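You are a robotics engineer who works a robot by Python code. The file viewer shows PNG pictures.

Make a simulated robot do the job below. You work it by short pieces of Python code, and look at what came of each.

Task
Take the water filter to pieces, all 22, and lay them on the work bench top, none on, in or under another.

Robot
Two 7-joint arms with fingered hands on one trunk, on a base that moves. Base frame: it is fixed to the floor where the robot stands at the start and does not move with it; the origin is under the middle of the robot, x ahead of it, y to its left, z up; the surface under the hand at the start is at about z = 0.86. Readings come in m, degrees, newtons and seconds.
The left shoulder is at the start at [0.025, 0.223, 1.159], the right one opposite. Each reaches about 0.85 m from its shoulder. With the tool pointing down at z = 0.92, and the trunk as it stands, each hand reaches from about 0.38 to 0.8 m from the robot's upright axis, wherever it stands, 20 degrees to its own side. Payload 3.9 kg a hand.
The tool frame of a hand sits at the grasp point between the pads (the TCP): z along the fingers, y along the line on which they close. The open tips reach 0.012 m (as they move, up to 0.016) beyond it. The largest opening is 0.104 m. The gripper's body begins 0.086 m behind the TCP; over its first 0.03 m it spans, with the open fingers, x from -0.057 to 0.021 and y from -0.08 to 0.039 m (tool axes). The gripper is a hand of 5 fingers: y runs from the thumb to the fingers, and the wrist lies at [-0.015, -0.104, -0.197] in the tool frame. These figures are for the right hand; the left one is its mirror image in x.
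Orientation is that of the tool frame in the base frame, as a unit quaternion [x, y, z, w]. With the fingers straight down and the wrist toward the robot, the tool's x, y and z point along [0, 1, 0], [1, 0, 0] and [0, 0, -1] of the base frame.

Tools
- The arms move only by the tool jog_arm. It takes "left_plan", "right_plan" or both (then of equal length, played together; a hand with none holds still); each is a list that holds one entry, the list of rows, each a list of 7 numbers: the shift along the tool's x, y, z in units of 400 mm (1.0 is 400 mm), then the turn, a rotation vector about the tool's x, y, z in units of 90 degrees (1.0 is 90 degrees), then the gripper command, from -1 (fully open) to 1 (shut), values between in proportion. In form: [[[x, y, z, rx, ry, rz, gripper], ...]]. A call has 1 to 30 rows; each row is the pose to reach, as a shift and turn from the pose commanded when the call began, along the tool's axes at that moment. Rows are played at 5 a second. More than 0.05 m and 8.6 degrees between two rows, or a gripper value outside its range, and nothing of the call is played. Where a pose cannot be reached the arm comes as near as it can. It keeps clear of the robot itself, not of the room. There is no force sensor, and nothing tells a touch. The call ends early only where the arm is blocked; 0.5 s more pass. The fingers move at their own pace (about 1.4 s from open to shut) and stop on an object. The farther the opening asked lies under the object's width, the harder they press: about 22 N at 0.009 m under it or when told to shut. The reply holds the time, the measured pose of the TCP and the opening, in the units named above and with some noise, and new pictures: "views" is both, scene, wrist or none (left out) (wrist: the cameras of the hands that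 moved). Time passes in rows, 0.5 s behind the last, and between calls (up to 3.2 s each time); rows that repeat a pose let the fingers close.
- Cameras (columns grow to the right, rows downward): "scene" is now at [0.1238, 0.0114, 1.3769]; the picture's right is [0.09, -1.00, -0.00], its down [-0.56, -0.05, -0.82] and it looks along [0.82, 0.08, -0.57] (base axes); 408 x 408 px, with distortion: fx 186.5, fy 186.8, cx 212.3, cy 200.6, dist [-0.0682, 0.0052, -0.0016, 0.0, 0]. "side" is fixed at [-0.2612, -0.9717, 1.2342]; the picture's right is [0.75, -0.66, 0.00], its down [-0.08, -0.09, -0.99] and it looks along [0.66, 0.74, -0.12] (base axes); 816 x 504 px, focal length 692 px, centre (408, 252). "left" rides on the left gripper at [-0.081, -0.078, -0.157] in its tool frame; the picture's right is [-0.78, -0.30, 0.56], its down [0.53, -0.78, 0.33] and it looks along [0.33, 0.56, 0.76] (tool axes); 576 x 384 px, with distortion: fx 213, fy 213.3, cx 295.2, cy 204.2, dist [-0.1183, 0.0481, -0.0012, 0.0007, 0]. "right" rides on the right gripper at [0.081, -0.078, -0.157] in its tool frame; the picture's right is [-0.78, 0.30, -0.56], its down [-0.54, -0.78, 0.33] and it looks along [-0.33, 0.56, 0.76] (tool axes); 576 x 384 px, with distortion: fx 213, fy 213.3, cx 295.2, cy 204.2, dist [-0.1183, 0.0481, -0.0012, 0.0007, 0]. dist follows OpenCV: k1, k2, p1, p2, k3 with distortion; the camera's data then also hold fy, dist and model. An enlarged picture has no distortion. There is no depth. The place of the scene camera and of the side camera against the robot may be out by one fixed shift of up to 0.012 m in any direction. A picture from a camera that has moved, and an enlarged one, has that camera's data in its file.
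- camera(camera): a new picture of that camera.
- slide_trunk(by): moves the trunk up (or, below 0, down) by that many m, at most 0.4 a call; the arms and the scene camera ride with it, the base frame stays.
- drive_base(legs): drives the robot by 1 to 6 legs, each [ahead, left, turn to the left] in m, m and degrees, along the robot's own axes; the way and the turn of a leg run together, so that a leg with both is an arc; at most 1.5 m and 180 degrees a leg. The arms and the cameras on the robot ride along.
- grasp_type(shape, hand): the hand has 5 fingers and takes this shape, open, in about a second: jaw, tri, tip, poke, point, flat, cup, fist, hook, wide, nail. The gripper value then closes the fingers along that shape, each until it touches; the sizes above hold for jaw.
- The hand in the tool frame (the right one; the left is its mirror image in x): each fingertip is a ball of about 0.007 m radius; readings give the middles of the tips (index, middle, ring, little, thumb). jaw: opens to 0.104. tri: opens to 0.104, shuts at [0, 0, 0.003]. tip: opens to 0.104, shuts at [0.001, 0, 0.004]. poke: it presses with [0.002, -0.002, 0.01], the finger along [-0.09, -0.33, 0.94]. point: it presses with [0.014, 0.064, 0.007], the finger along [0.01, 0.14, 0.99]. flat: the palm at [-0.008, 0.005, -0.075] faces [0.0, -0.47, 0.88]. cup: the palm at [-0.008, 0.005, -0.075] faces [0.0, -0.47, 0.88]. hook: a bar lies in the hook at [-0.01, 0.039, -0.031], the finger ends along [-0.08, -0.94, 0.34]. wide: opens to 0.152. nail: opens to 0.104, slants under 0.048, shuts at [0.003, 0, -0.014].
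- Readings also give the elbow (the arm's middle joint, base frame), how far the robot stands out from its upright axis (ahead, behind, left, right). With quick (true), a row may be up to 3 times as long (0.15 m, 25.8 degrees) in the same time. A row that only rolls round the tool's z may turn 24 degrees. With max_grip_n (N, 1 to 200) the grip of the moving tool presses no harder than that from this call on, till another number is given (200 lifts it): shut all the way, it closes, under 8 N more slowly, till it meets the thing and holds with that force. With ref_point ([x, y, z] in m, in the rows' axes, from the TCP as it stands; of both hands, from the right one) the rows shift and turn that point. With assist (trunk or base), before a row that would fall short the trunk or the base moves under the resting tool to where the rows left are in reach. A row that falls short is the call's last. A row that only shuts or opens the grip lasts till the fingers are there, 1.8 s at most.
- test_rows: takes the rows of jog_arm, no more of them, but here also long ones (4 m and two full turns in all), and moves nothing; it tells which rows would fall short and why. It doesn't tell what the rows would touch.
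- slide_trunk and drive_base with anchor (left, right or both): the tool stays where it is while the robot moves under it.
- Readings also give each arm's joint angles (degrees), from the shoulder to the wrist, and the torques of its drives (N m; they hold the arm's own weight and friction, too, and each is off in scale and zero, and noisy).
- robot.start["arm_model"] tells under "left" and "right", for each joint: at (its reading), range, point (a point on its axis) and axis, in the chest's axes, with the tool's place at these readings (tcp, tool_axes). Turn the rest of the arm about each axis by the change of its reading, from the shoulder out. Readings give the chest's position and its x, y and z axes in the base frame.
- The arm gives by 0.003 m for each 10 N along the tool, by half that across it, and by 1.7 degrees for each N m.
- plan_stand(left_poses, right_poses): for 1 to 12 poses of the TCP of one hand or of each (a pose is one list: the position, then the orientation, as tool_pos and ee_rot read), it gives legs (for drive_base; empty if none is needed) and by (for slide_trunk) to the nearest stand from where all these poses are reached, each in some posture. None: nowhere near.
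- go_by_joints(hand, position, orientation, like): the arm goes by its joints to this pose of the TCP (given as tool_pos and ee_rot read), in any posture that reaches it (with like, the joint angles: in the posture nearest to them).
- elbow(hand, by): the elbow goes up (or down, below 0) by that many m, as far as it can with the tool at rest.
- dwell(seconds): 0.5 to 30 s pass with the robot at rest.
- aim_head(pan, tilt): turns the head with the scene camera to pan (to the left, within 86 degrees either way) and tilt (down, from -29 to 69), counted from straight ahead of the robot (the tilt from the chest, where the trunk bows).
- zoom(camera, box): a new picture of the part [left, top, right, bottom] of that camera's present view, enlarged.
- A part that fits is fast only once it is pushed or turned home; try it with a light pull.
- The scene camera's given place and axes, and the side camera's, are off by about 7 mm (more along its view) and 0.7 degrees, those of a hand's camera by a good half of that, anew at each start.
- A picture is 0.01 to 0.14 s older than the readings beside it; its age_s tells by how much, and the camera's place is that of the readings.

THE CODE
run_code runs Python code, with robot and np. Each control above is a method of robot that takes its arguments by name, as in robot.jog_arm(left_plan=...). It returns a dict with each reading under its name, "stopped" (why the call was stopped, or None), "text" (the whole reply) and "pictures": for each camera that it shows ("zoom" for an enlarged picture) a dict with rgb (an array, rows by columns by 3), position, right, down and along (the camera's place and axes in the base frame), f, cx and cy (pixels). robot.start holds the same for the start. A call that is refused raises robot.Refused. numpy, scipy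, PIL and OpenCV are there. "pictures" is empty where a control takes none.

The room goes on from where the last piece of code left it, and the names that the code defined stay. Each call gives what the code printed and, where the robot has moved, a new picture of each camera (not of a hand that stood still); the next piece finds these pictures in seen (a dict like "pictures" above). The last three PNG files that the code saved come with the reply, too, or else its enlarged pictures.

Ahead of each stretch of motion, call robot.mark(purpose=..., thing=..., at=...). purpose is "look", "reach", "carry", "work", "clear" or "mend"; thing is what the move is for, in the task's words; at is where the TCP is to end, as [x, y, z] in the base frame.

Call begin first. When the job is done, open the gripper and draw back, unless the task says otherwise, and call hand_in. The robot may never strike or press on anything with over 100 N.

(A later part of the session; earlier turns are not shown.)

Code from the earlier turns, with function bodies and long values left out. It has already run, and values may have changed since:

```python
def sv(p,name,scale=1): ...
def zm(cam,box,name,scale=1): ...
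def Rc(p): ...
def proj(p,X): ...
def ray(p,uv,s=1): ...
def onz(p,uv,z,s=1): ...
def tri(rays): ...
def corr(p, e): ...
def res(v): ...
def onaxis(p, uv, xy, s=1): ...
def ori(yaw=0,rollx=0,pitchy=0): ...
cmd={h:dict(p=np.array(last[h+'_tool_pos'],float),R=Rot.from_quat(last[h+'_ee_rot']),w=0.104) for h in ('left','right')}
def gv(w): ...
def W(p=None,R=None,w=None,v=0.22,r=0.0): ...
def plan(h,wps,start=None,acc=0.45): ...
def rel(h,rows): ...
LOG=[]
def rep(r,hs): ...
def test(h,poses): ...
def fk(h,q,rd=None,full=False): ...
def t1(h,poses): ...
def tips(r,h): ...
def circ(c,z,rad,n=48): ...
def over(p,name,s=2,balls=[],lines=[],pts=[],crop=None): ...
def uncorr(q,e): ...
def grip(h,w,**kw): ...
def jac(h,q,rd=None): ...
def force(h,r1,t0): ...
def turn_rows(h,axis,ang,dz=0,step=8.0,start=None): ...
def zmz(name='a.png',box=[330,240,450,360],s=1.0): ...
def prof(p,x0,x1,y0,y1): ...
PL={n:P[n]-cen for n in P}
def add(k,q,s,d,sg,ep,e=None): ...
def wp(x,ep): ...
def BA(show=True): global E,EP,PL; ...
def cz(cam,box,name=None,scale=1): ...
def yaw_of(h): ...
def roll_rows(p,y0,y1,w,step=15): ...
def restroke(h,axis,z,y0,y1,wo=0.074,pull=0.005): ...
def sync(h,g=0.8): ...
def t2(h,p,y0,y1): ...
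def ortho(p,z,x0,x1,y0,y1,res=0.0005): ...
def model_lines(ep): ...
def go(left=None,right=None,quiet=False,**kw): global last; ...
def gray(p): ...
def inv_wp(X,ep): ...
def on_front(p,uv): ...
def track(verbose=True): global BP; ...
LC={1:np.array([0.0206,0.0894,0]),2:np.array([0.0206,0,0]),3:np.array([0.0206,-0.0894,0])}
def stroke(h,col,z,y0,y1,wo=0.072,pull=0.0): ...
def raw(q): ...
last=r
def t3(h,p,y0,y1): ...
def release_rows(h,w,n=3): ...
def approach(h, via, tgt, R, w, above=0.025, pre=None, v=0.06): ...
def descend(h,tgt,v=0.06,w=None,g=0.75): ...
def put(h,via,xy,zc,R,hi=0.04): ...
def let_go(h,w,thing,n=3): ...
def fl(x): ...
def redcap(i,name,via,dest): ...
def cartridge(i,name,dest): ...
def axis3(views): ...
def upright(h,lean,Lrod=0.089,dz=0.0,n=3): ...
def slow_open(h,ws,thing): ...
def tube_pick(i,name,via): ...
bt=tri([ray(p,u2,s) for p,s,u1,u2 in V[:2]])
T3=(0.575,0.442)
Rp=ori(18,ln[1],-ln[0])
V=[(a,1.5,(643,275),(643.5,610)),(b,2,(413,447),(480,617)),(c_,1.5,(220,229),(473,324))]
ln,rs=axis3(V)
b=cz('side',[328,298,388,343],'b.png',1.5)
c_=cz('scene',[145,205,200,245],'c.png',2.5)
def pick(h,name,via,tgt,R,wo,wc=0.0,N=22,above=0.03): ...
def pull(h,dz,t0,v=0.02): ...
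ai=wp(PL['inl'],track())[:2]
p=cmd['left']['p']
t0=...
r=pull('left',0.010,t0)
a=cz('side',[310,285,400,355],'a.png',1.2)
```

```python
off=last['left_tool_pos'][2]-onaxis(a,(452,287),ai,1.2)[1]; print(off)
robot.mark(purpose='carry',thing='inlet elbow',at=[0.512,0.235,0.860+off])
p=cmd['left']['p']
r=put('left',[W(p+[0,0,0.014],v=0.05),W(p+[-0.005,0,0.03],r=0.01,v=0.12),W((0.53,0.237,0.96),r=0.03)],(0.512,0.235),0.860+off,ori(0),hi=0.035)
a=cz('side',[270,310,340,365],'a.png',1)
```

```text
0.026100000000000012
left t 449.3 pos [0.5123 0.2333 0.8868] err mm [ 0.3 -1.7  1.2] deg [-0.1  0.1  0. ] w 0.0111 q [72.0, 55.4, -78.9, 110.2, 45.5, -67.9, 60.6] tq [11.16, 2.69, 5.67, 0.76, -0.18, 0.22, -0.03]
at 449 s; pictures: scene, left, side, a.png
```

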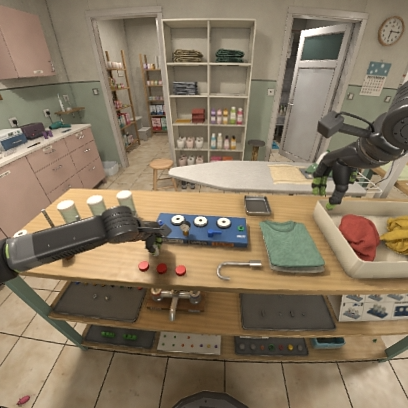

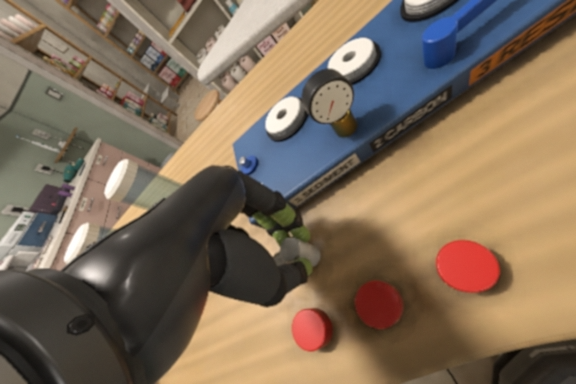

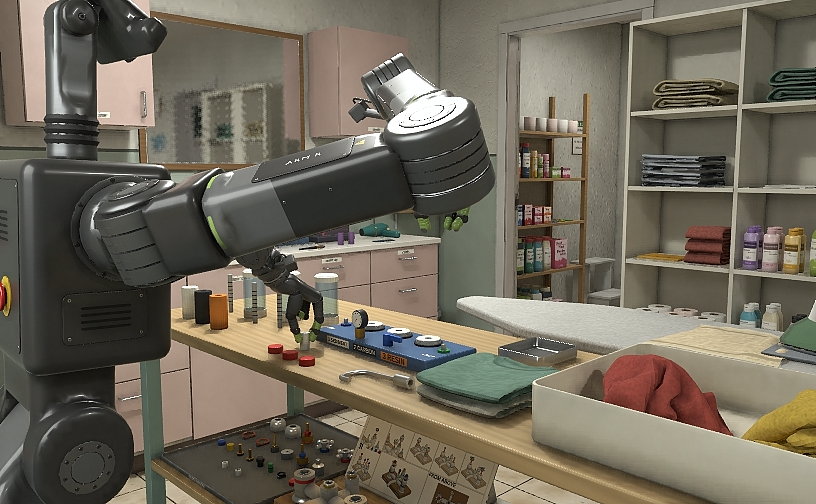

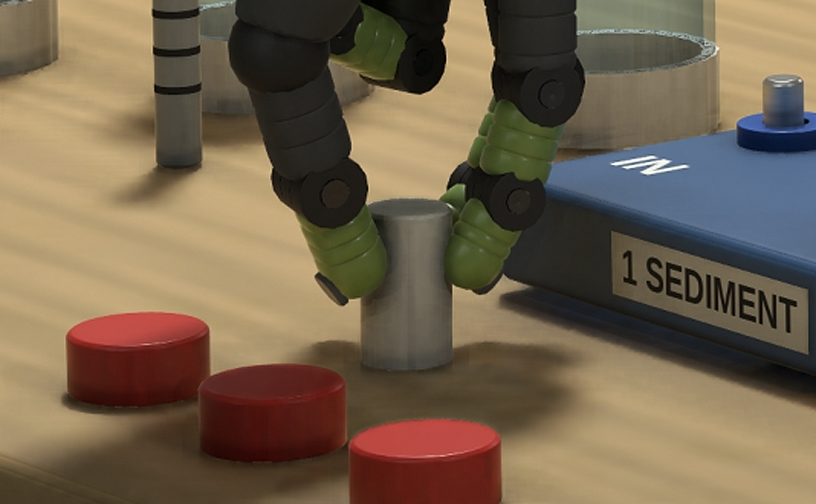

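```python
let_go('left',0.038,'inlet elbow')
ag=wp(np.array([-0.0456,0.0446,0]),track())[:2]; p=cmd['left']['p']
zg,t0=pick('left','pressure gauge',[W(p+[0,0,0.035],v=0.1,r=0.01),W(p+[0.01,-0.015,0.10],r=0.03)],(*ag,0.936),ori(0),0.04,wc=0.003,above=0.035)
robot.mark(purpose='work',thing='pressure gauge',at=fl([*ag,0.946]))
r=pull('left',0.010,t0)
a=cz('side',[310,285,400,355],'a.png',1.2)
```

```text
base [0.6335 0.099  0.0035] n 8 rms 0.03
left t 453.9 pos [0.589  0.1427 0.9712] err mm [ 1.3 -0.7  0.2] deg [-0.2  0.2  0. ] w 0.0381 q [83.5, 35.2, -76.8, 92.5, 52.4, -77.2, 57.3] tq [17.54, 0.48, 7.69, 0.36, -0.51, 0.43, -0.05]
left t 455.1 pos [0.587  0.1425 0.9343] err mm [-0.7 -0.9 -1.7] deg [-0.2  0.2  0. ] w 0.0381 q [79.8, 35.4, -77.9, 92.5, 49.0, -74.3, 58.6] tq [17.09, 0.21, 7.45, 0.6, -0.63, 0.45, -0.02]
left t 456.7 pos [0.5874 0.1424 0.9343] err mm [-0.3 -1.  -1.7] deg [-0.4  0.2  0. ] w 0.0095 q [79.9, 35.3, -77.9, 92.5, 49.0, -74.3, 58.7] tq [16.57, 0.75, 7.48, 1.8, -0.33, 0.21, 0.04]
[[-0.0088, 0.0111, 0.0055], [0.0079, 0.0128, 0.003], [0.0001, -0.0145, 0.0027]]
left t 457.8 pos [0.5875 0.1436 0.9452] err mm [-0.2  0.2 -0.8] deg [-0.3  0.2  0. ] w 0.0081 q [81.4, 35.6, -78.5, 92.6, 50.4, -74.6, 58.6] tq [17.61, 0.31, 7.8, 0.41, -0.54, 0.34, -0.06]
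F [ 1.7  0.3 -0. ] [[-0.0088, 0.0095, 0.0054], [0.0091, 0.0124, 0.0029], [0.0007, -0.0149, 0.003]]
at 458 s; pictures: scene, left, side, a.png
```

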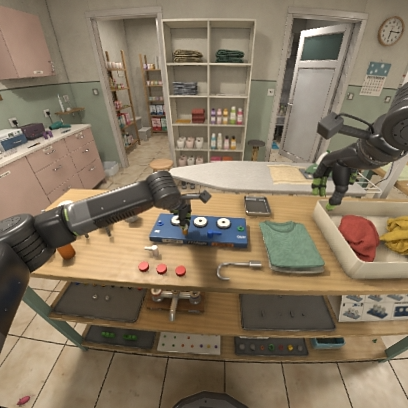

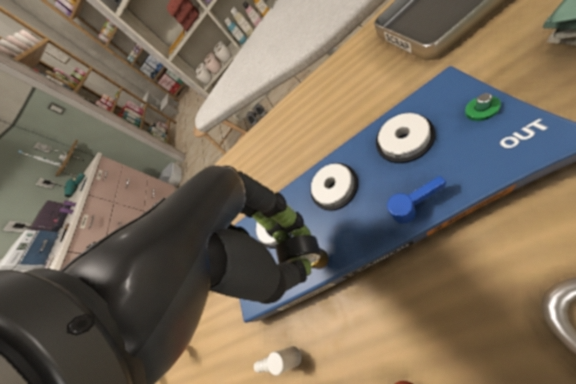

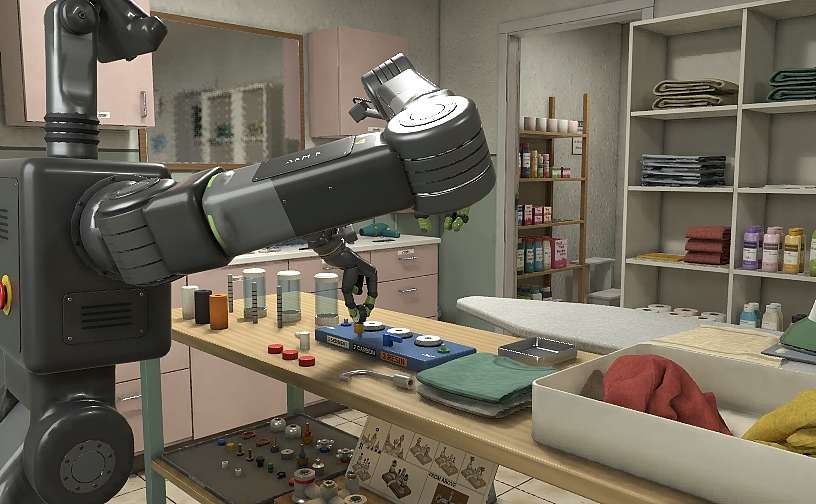

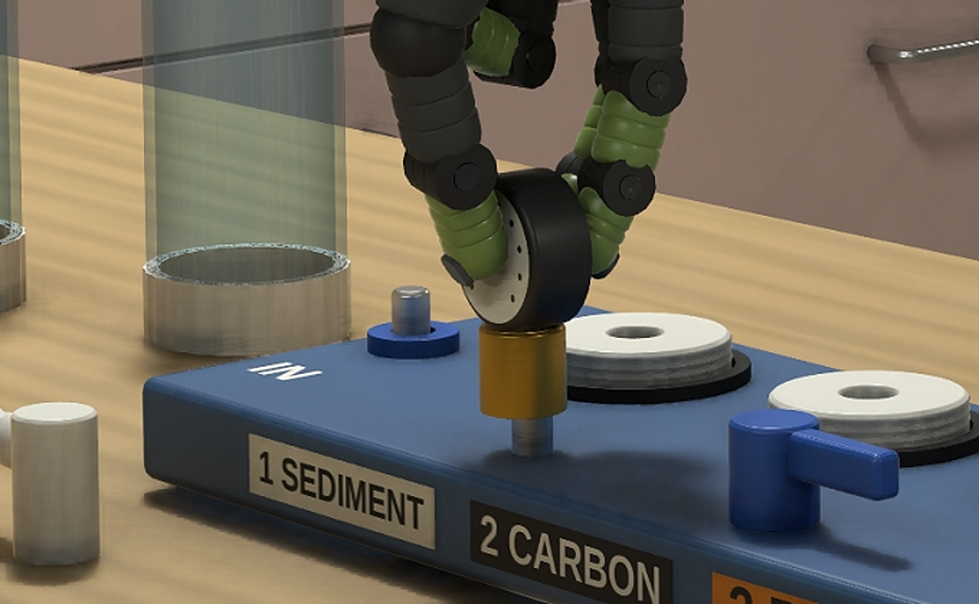

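```python
off=last['left_tool_pos'][2]-onaxis(a,(567,409),ag,1.2)[1]; print(off)
robot.mark(purpose='carry',thing='pressure gauge',at=[0.512,0.162,0.860+off])
p=cmd['left']['p']
r=put('left',[W(p+[0.001,-0.0005,0.014],v=0.05),W(p+[-0.004,0,0.028],r=0.01,v=0.12),W((0.53,0.158,0.972),r=0.02)],(0.512,0.162),0.860+off,ori(0),hi=0.035)
a=cz('side',[290,310,360,370],'a.png',1)
b=cz('scene',[150,220,200,270],'b.png',1.5)
```

```text
0.04270000000000007
left t 460.0 pos [0.5118 0.161  0.9055] err mm [-0.2 -1.   3.3] deg [-0.3  0.   0. ] w 0.0092 q [74.8, 45.2, -80.0, 110.5, 43.6, -75.9, 67.9] tq [12.03, 0.78, 5.53, 0.31, -0.33, 0.18, -0.06]
left t 460.6 pos [0.5118 0.1615 0.9034] err mm [-0.2 -0.5  3.5] deg [-0.2 -0.2  0. ] w 0.0092 q [74.7, 45.0, -80.0, 110.4, 43.4, -75.9, 68.0] tq [10.68, 0.67, 4.62, 0.19, 0.06, 0.26, -0.03]
at 461 s; pictures: scene, left, side, a.png, b.png
```

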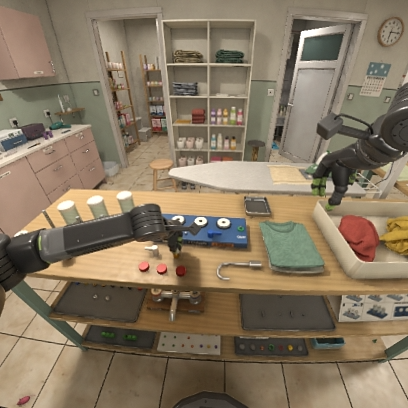

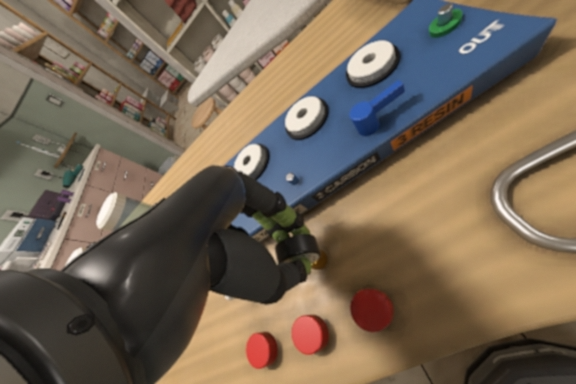

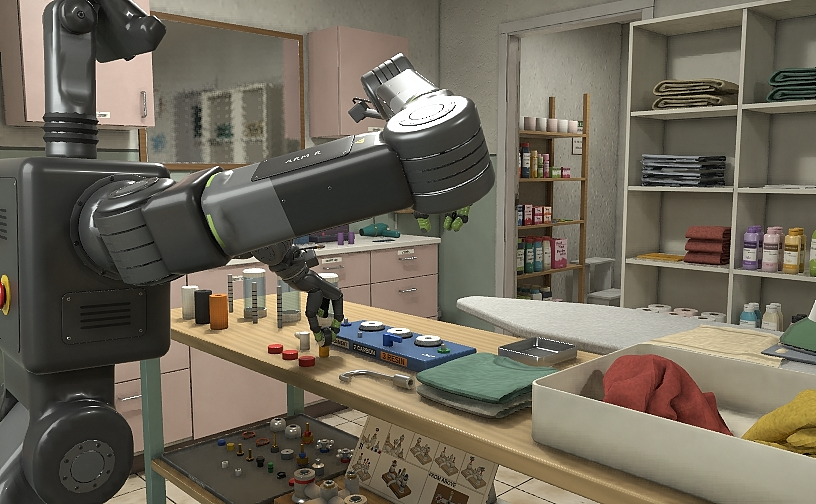

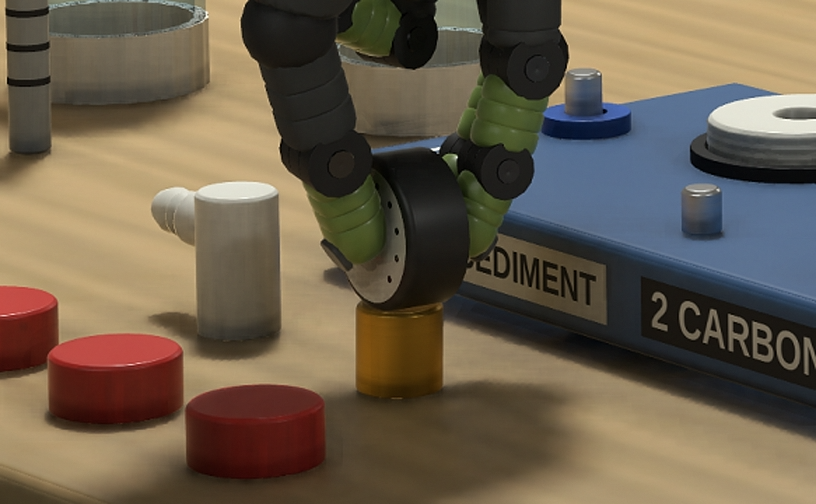

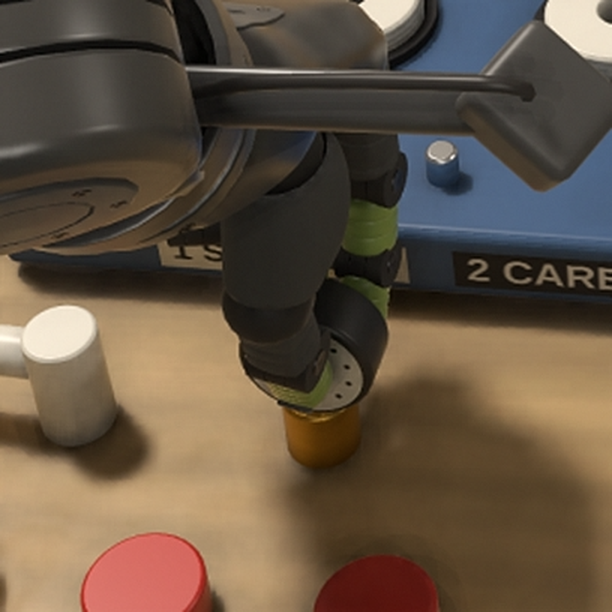

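```python
c=cmd['left']; robot.mark(purpose='clear',thing='pressure gauge',at=fl(c['p']+[0,0,0.05]))
p=c['p']+[0,0,0.002]
go(left=[(p,c['R'],0.012),(p,c['R'],0.02),(p,c['R'],0.032),(p,c['R'],0.04),(p,c['R'],0.04)],quiet=True)
a1=wp(LC[1],track())[:2]; Rr_=ori(0,0,-0.8)
robot.mark(purpose='reach',thing='sealing ring 1',at=fl([*a1,0.902]))
approach('left',[W(p+[0,0,0.035],v=0.1,r=0.01),W(p+[0.02,0.003,0.07],r=0.03)],(*a1,0.902),Rr_,0.069,above=0.025)
r=descend('left',(*a1,0.9045),v=0.04); tf=r['left_joint torques']; print(tips(r,'left')[[0,1,4]])
a=cz('side',[345,305,400,345],'a.png',1.5)
c_=cz('left',[240,180,380,310],'c.png',1.5)
```

```text
base [0.6335 0.099  0.0038] n 6 rms 0.01
left t 464.9 pos [0.6531 0.1881 0.9263] err mm [-0.3 -0.4 -0.7] deg [-0.2  0.2 -0.2] w 0.0685 q [80.3, 33.1, -77.3, 75.1, 52.8, -64.9, 45.7] tq [18.7, 0.94, 7.11, 0.34, -0.56, 0.53, 0.04]
left t 465.9 pos [0.6531 0.1884 0.9047] err mm [-0.3 -0.1  0.2] deg [-0.1  0.1 -0.2] w 0.0685 q [78.0, 32.9, -77.7, 74.5, 51.0, -62.8, 46.4] tq [19.0, 1.63, 7.31, 1.02, -0.57, 0.51, 0.02]
[[0.6949 0.1796 0.901 ]
 [0.6955 0.1963 0.9008]
 [0.6111 0.1881 0.9019]]
at 466 s; pictures: scene, left, side, a.png, c.png
```

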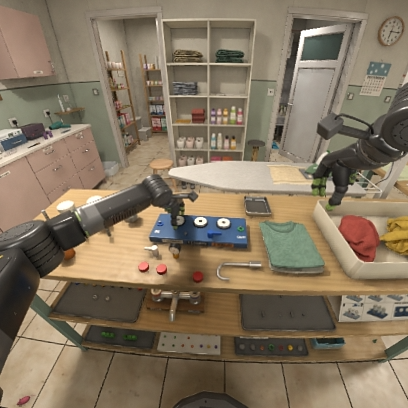

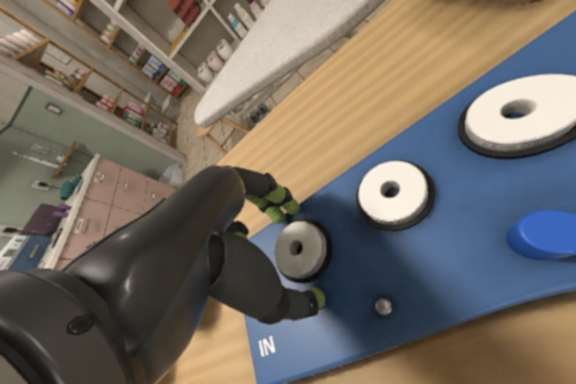

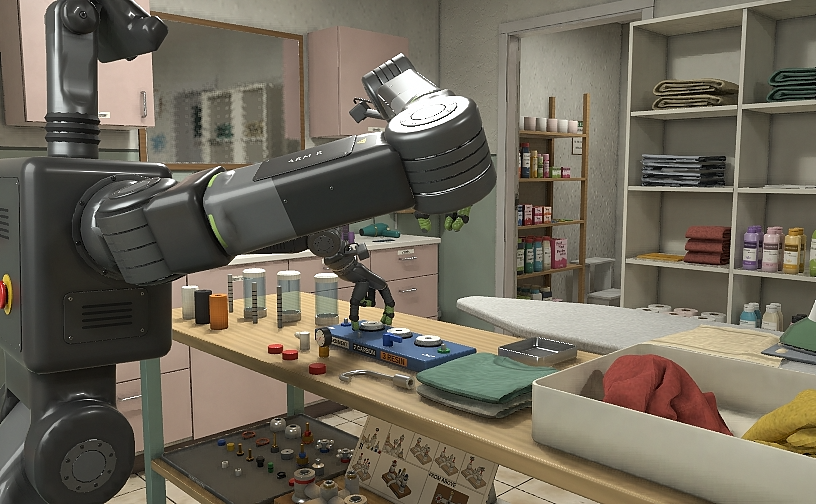

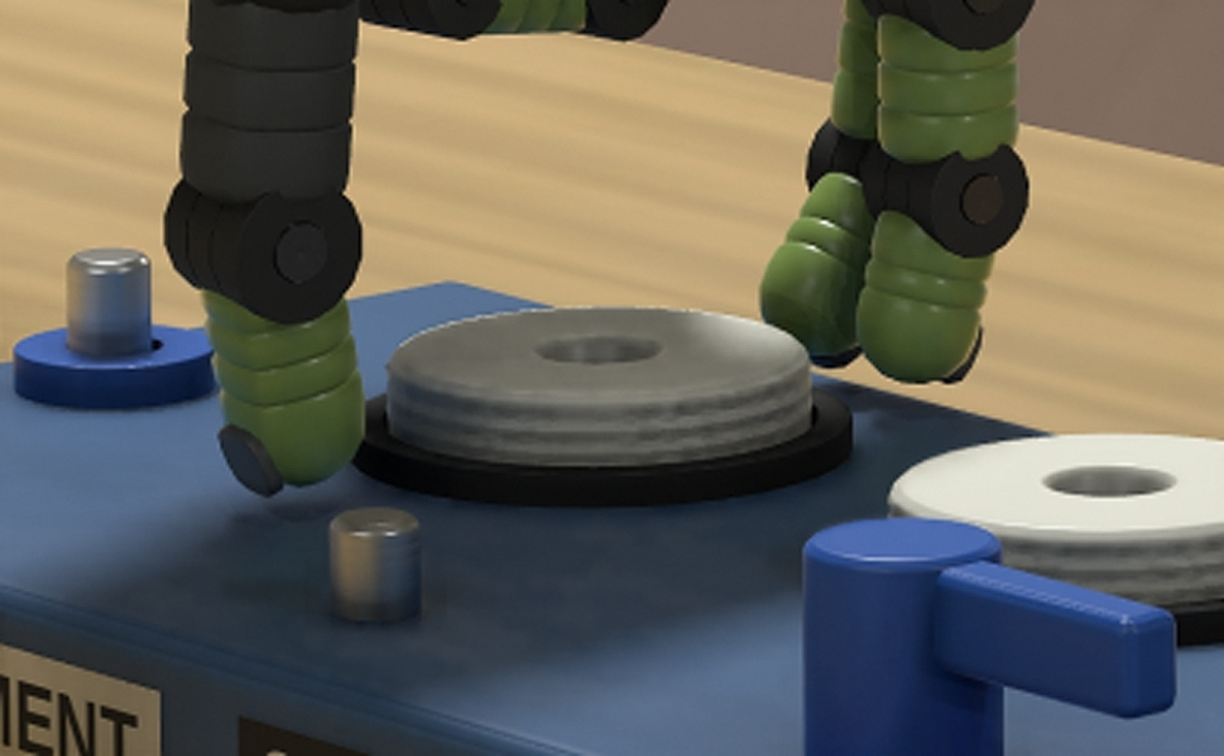

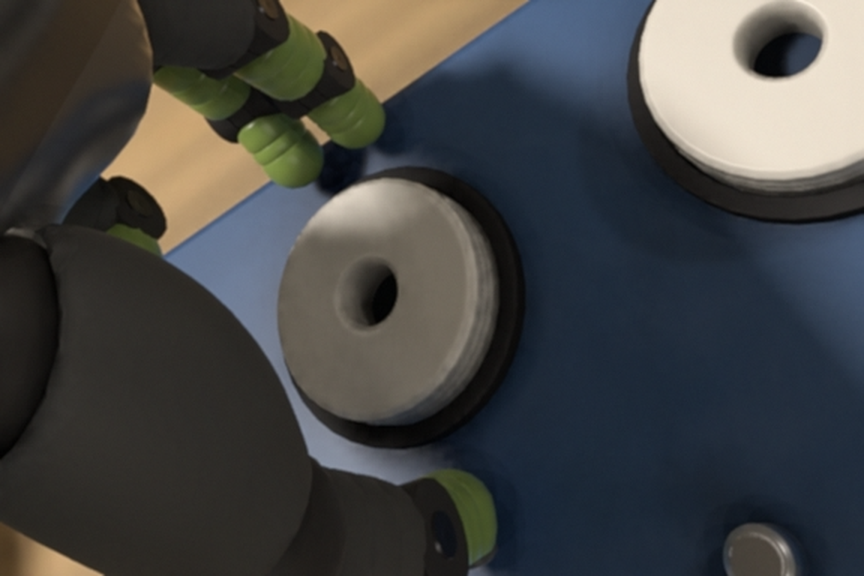

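```python
a_=cz('side',[255,320,355,385],'a.png',1.5)
b_=cz('scene',[135,235,215,295],'b.png',2.5)
print(LOG[-3][:60],LOG[-2][:60],LOG[-1][:60])
```

```text
time_s: 462.9
left_tool_pos: [0.5114, 0.1615, 0.9004]
left_e time_s: 464.9
left_tool_pos: [0.6531, 0.1881, 0.9263]
left_e time_s: 465.9
left_tool_pos: [0.6531, 0.1884, 0.9047]
left_e
at 466 s; pictures: a.png, b.png
```

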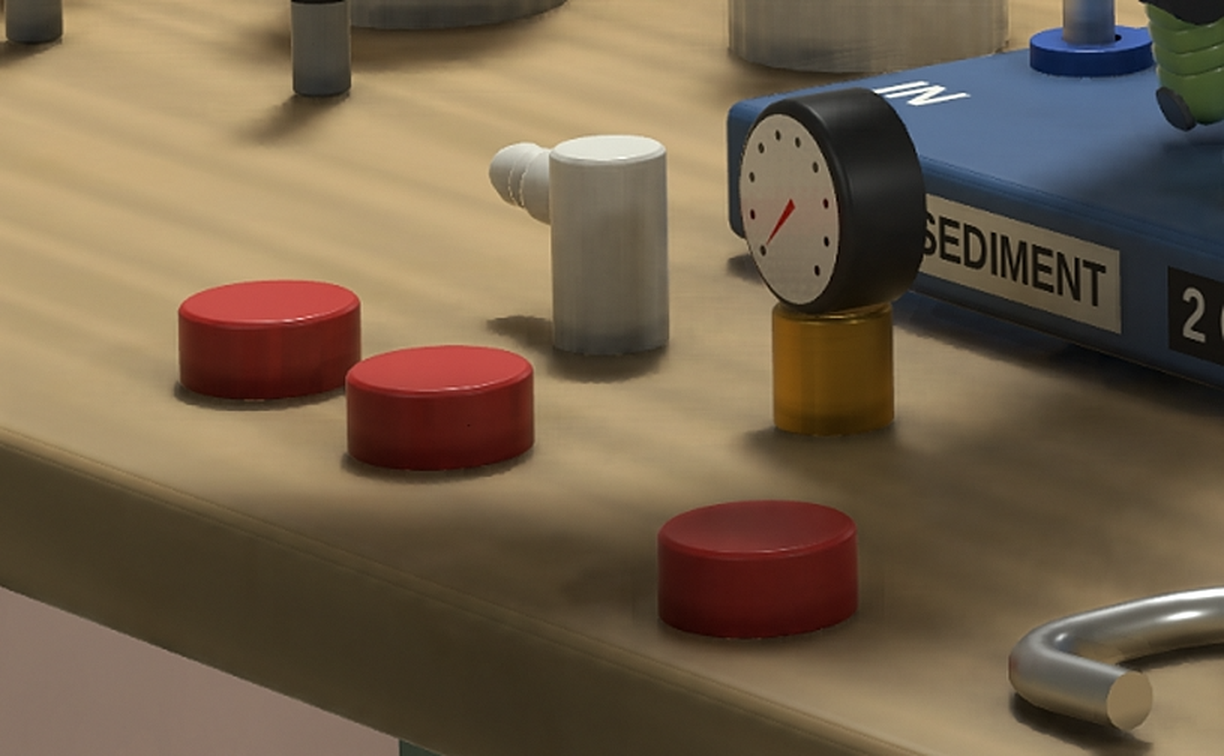

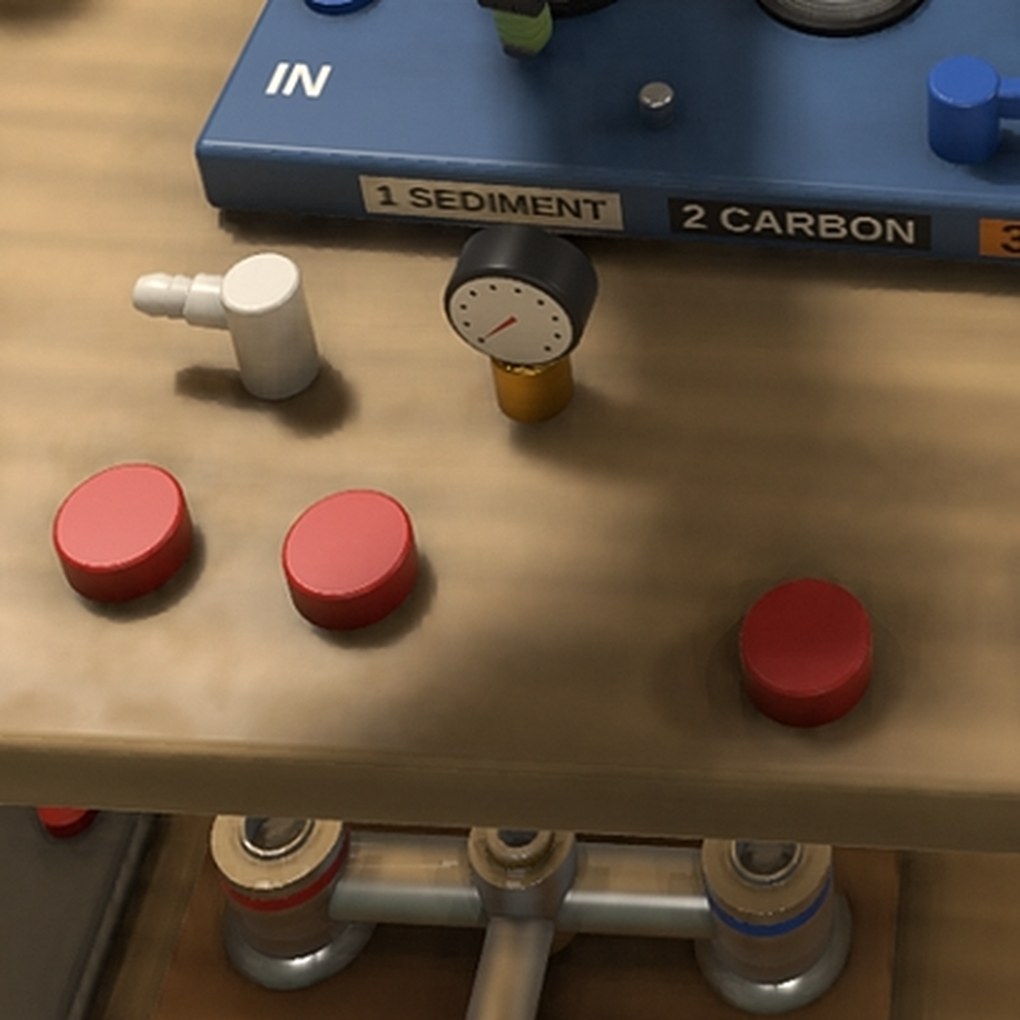

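```python
print('cap3',onz(b_,(806,638),0.874,2.5),'edge',onz(b_,(806,778),0.86,2.5))
c=cmd['left']
r=go(left=[(c['p']-[0,0,0.002],c['R'],0.069),(c['p']-[0,0,0.004],c['R'],0.069)]); print(force('left',r,tf))
r=grip('left',0.04,max_grip_n=8); print(force('left',r,tf))
a=cz('side',[345,305,400,345],'a.png',1.3)
```

```text
cap3 [0.436  0.0767 0.874 ] edge [0.409  0.0729 0.86  ]
left t 466.5 pos [0.6535 0.1877 0.9019] err mm [ 0.1 -0.8  1.4] deg [-0.1  0.1 -0.2] w 0.0681 q [77.8, 32.7, -77.7, 74.0, 50.9, -62.4, 46.3] tq [17.5, 0.33, 6.56, 0.81, -0.29, 0.41, -0.09]
[-0.1 -0.7 -2.5]
left t 467.6 pos [0.6533 0.1869 0.9021] err mm [-0.1 -1.6  1.6] deg [-0.1  0.1 -0.2] w 0.0486 q [77.8, 32.7, -77.6, 74.0, 51.0, -62.4, 46.2] tq [16.72, 1.71, 5.71, 0.88, -0.38, 0.24, 0.03]
tips [[-0.0095, 0.0302, 0.0046], [0.0092, 0.0319, 0.0021], [0.0251, -0.0068, -0.06], [0.0362, -0.0078, -0.0665], [0.0003, -0.0325, 0.0023]]
[ 0.3 -0.2 -4. ]
at 468 s; pictures: scene, left, side, a.png
```

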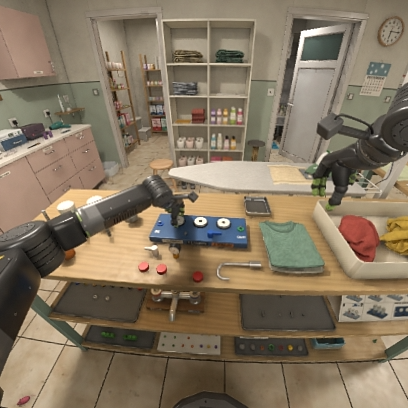

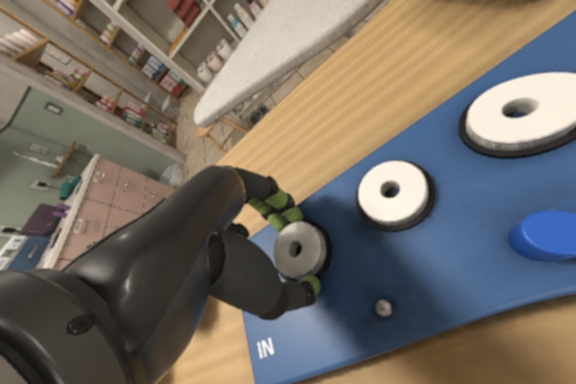

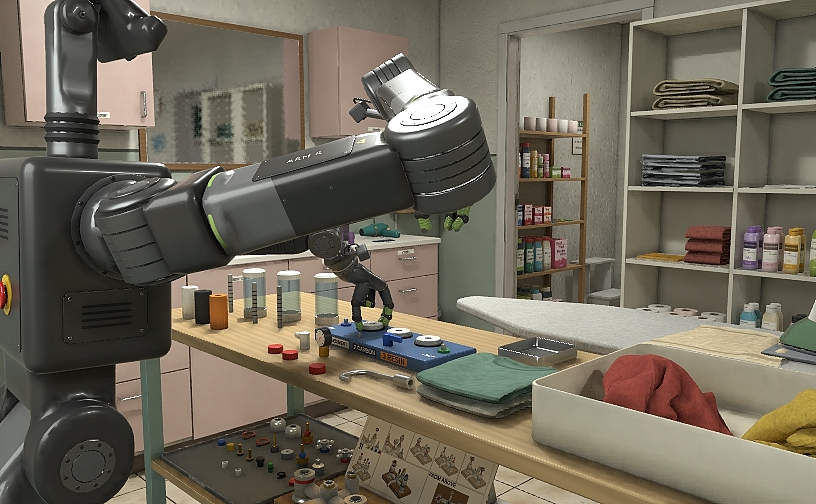

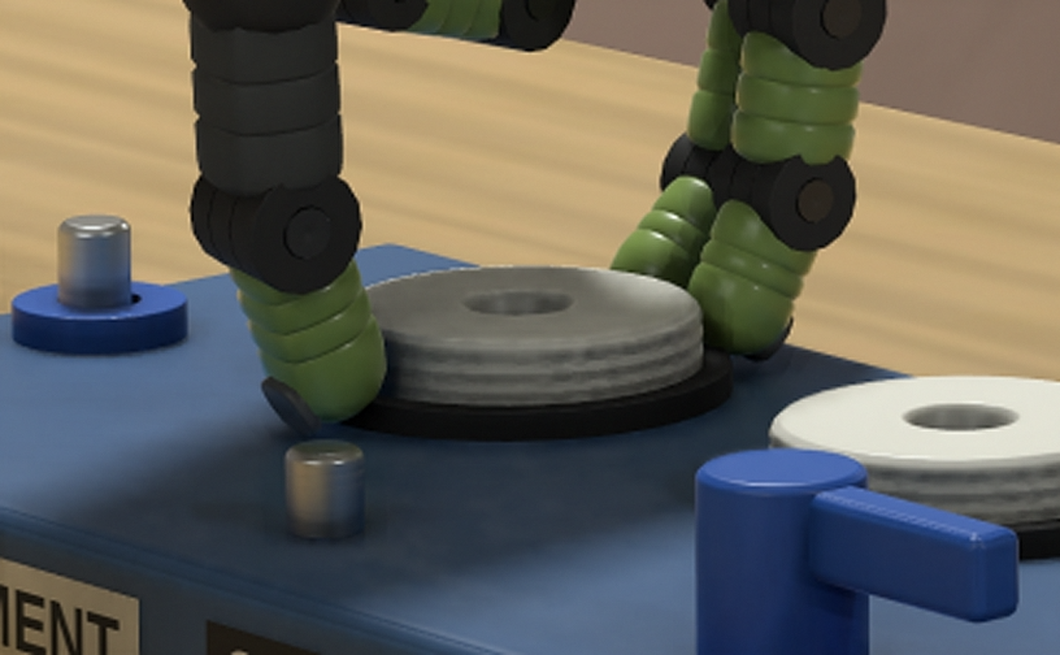

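```python
robot.mark(purpose='carry',thing='sealing ring 1',at=[0.452,0.425,0.871])
r=pull('left',0.009,tf,v=0.015)
a=cz('side',[345,305,400,345],'a.png',1.3)
```

```text
left t 469.0 pos [0.653  0.1891 0.9111] err mm [-0.4  0.6  1.6] deg [-0.2 -0.  -0. ] w 0.0398 q [78.5, 32.9, -77.2, 74.4, 51.4, -63.3, 45.9] tq [17.68, 0.87, 6.11, 0.66, -0.18, 0.12, -0.07]
F [-1.6 -0.1 -2.3] [[-0.0081, 0.0243, 0.0033], [0.0083, 0.0272, 0.0033], [-0.0011, -0.0212, 0.0006]]
at 469 s; pictures: scene, left, side, a.png
```

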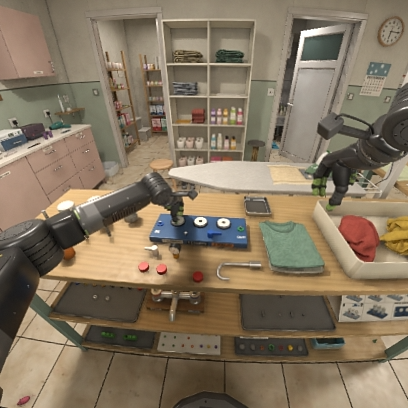

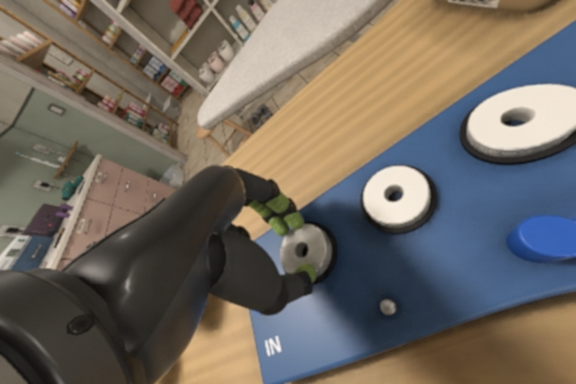

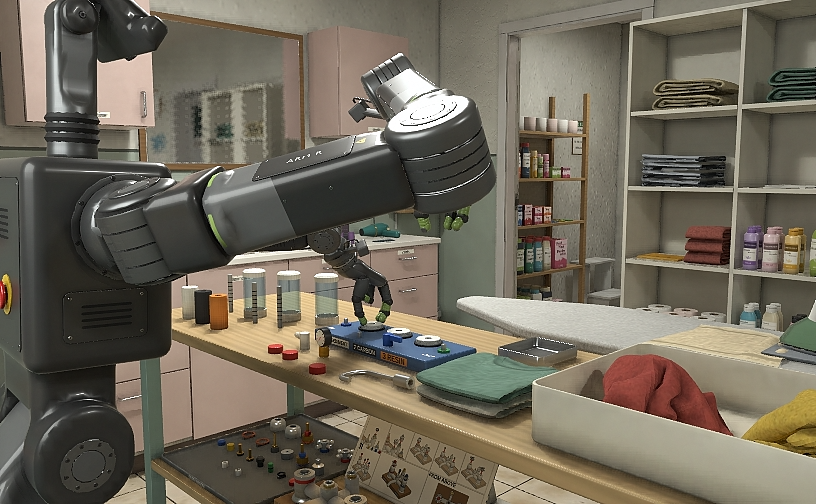

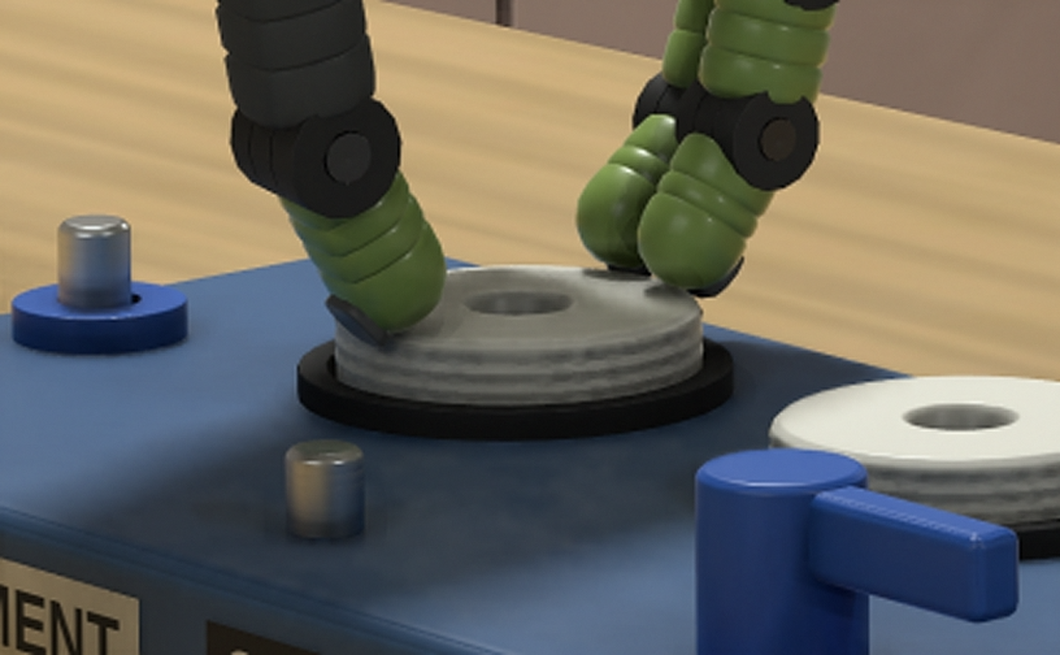

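```python
robot.mark(purpose='mend',thing='sealing ring 1',at=fl([*a1,0.902]))
c=cmd['left']
go(left=plan('left',[W(c['p']+[0,0,0.012],w=0.06,v=0.05)]),quiet=True)
r=robot.grasp_type(shape='nail',hand='left'); last=r; cmd['left']['w']=0.104; print(r['left_fingertips'],r['left_width'])
r=go(left=plan('left',[W((*a1,0.912),w=0.066,v=0.02)])+[(np.array([*a1,0.912]),c['R'],0.066)]); print(r['left_fingertips'],tips(r,'left')[[0,4]]); tf=r['left_joint torques']
a=cz('side',[340,295,405,345],'a.png',1.5)
c_=cz('left',[240,180,380,310],'c.png',1.5)
```

```text
[[-0.0011, 0.0569, 0.0033], [0.008, -0.0031, -0.0453], [0.0248, -0.0066, -0.0565], [0.0362, -0.0078, -0.0618], [0.0002, -0.0593, 0.0023]] 0.1021
left t 472.2 pos [0.653  0.1884 0.9107] err mm [-0.4 -0.1 -1.3] deg [-0.3 -0.  -0.2] w 0.0695 q [79.7, 33.2, -78.9, 74.7, 52.4, -63.0, 46.5] tq [18.93, 1.15, 7.38, 0.78, -0.43, 0.41, 0.03]
[[-0.001, 0.0373, 0.0024], [0.0083, -0.0042, -0.0474], [0.0248, -0.0066, -0.0565], [0.0358, -0.0092, -0.062], [-0.0004, -0.04, 0.0014]] [[0.6903 0.1873 0.9088]
 [0.613  0.1881 0.9087]]
at 472 s; pictures: scene, left, side, a.png, c.png
```

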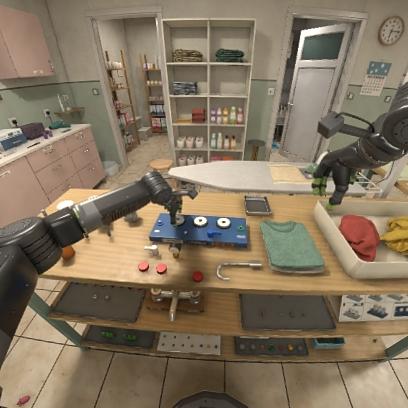

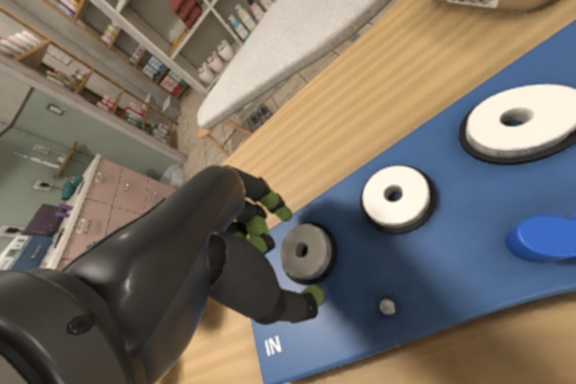

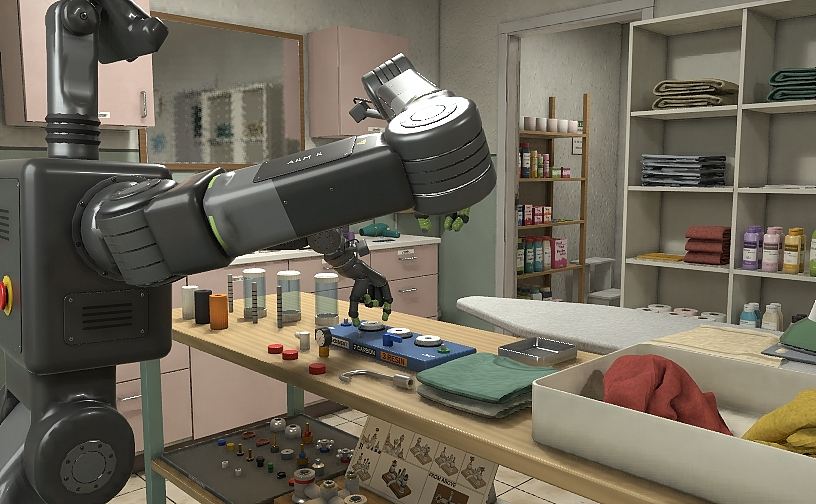

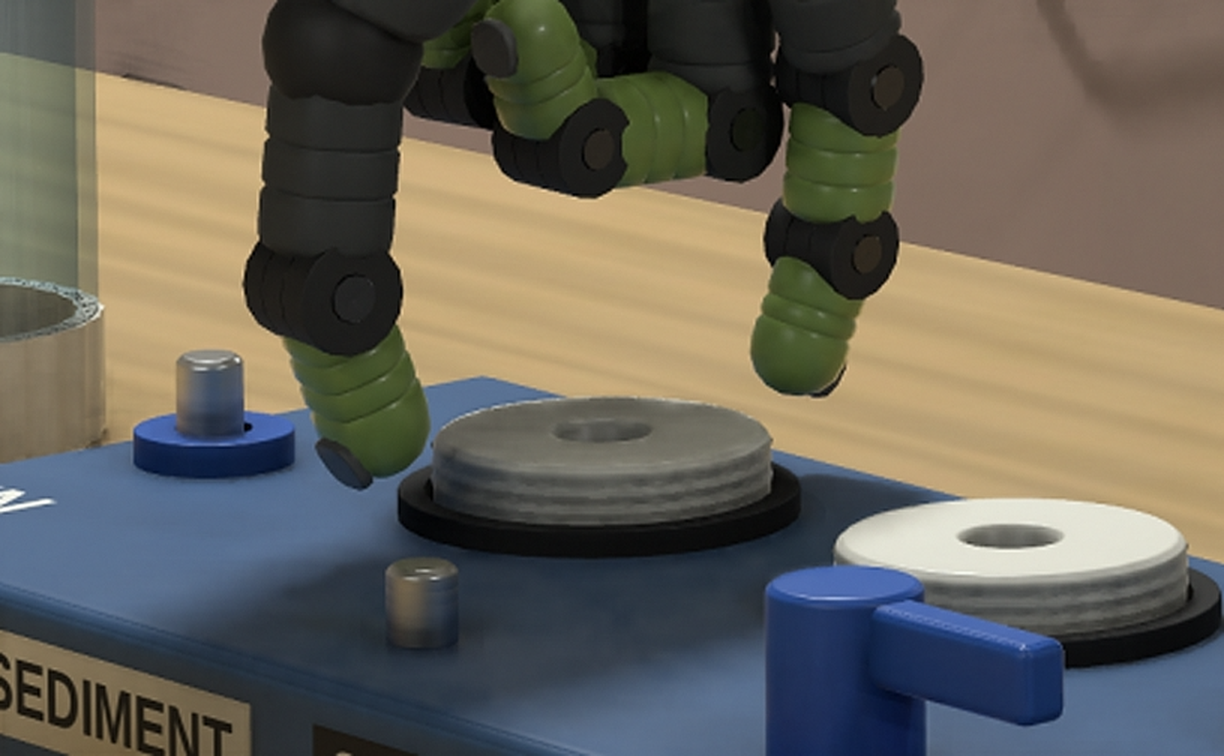

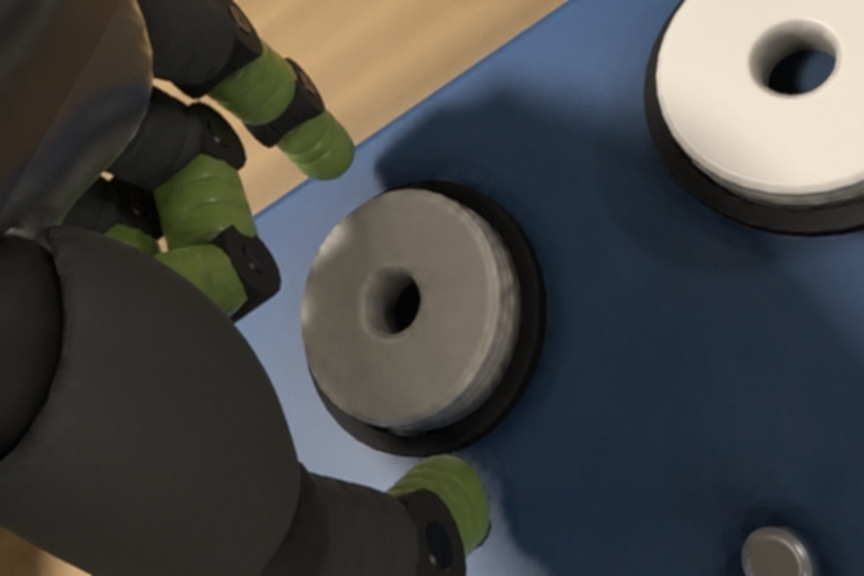

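```python
c=cmd['left']
r=go(left=[(c['p'],c['R'],0.054)]); print(r['left_fingertips'],tips(r,'left')[[0,4]])
a=cz('side',[345,300,400,340],'a.png',1.5)
b=cz('scene',[160,200,195,235],'b.png',2)
c_=cz('left',[240,180,380,310],'c.png',1.5)
```

```text
left t 473.3 pos [0.653  0.1885 0.9106] err mm [-0.4 -0.  -1.4] deg [-0.3 -0.  -0.2] w 0.054 q [79.7, 33.2, -78.8, 74.7, 52.4, -63.0, 46.5] tq [19.21, 0.91, 7.35, 0.91, -0.45, 0.45, -0.02]
[[0.0003, 0.0339, -0.0095], [0.0083, -0.0042, -0.0474], [0.0252, -0.0067, -0.0553], [0.0373, -0.0086, -0.0622], [0.0001, -0.0351, -0.0104]] [[0.6868 0.1888 0.9206]
 [0.6178 0.1888 0.9205]]
at 473 s; pictures: scene, left, side, a.png, b.png, c.png
```

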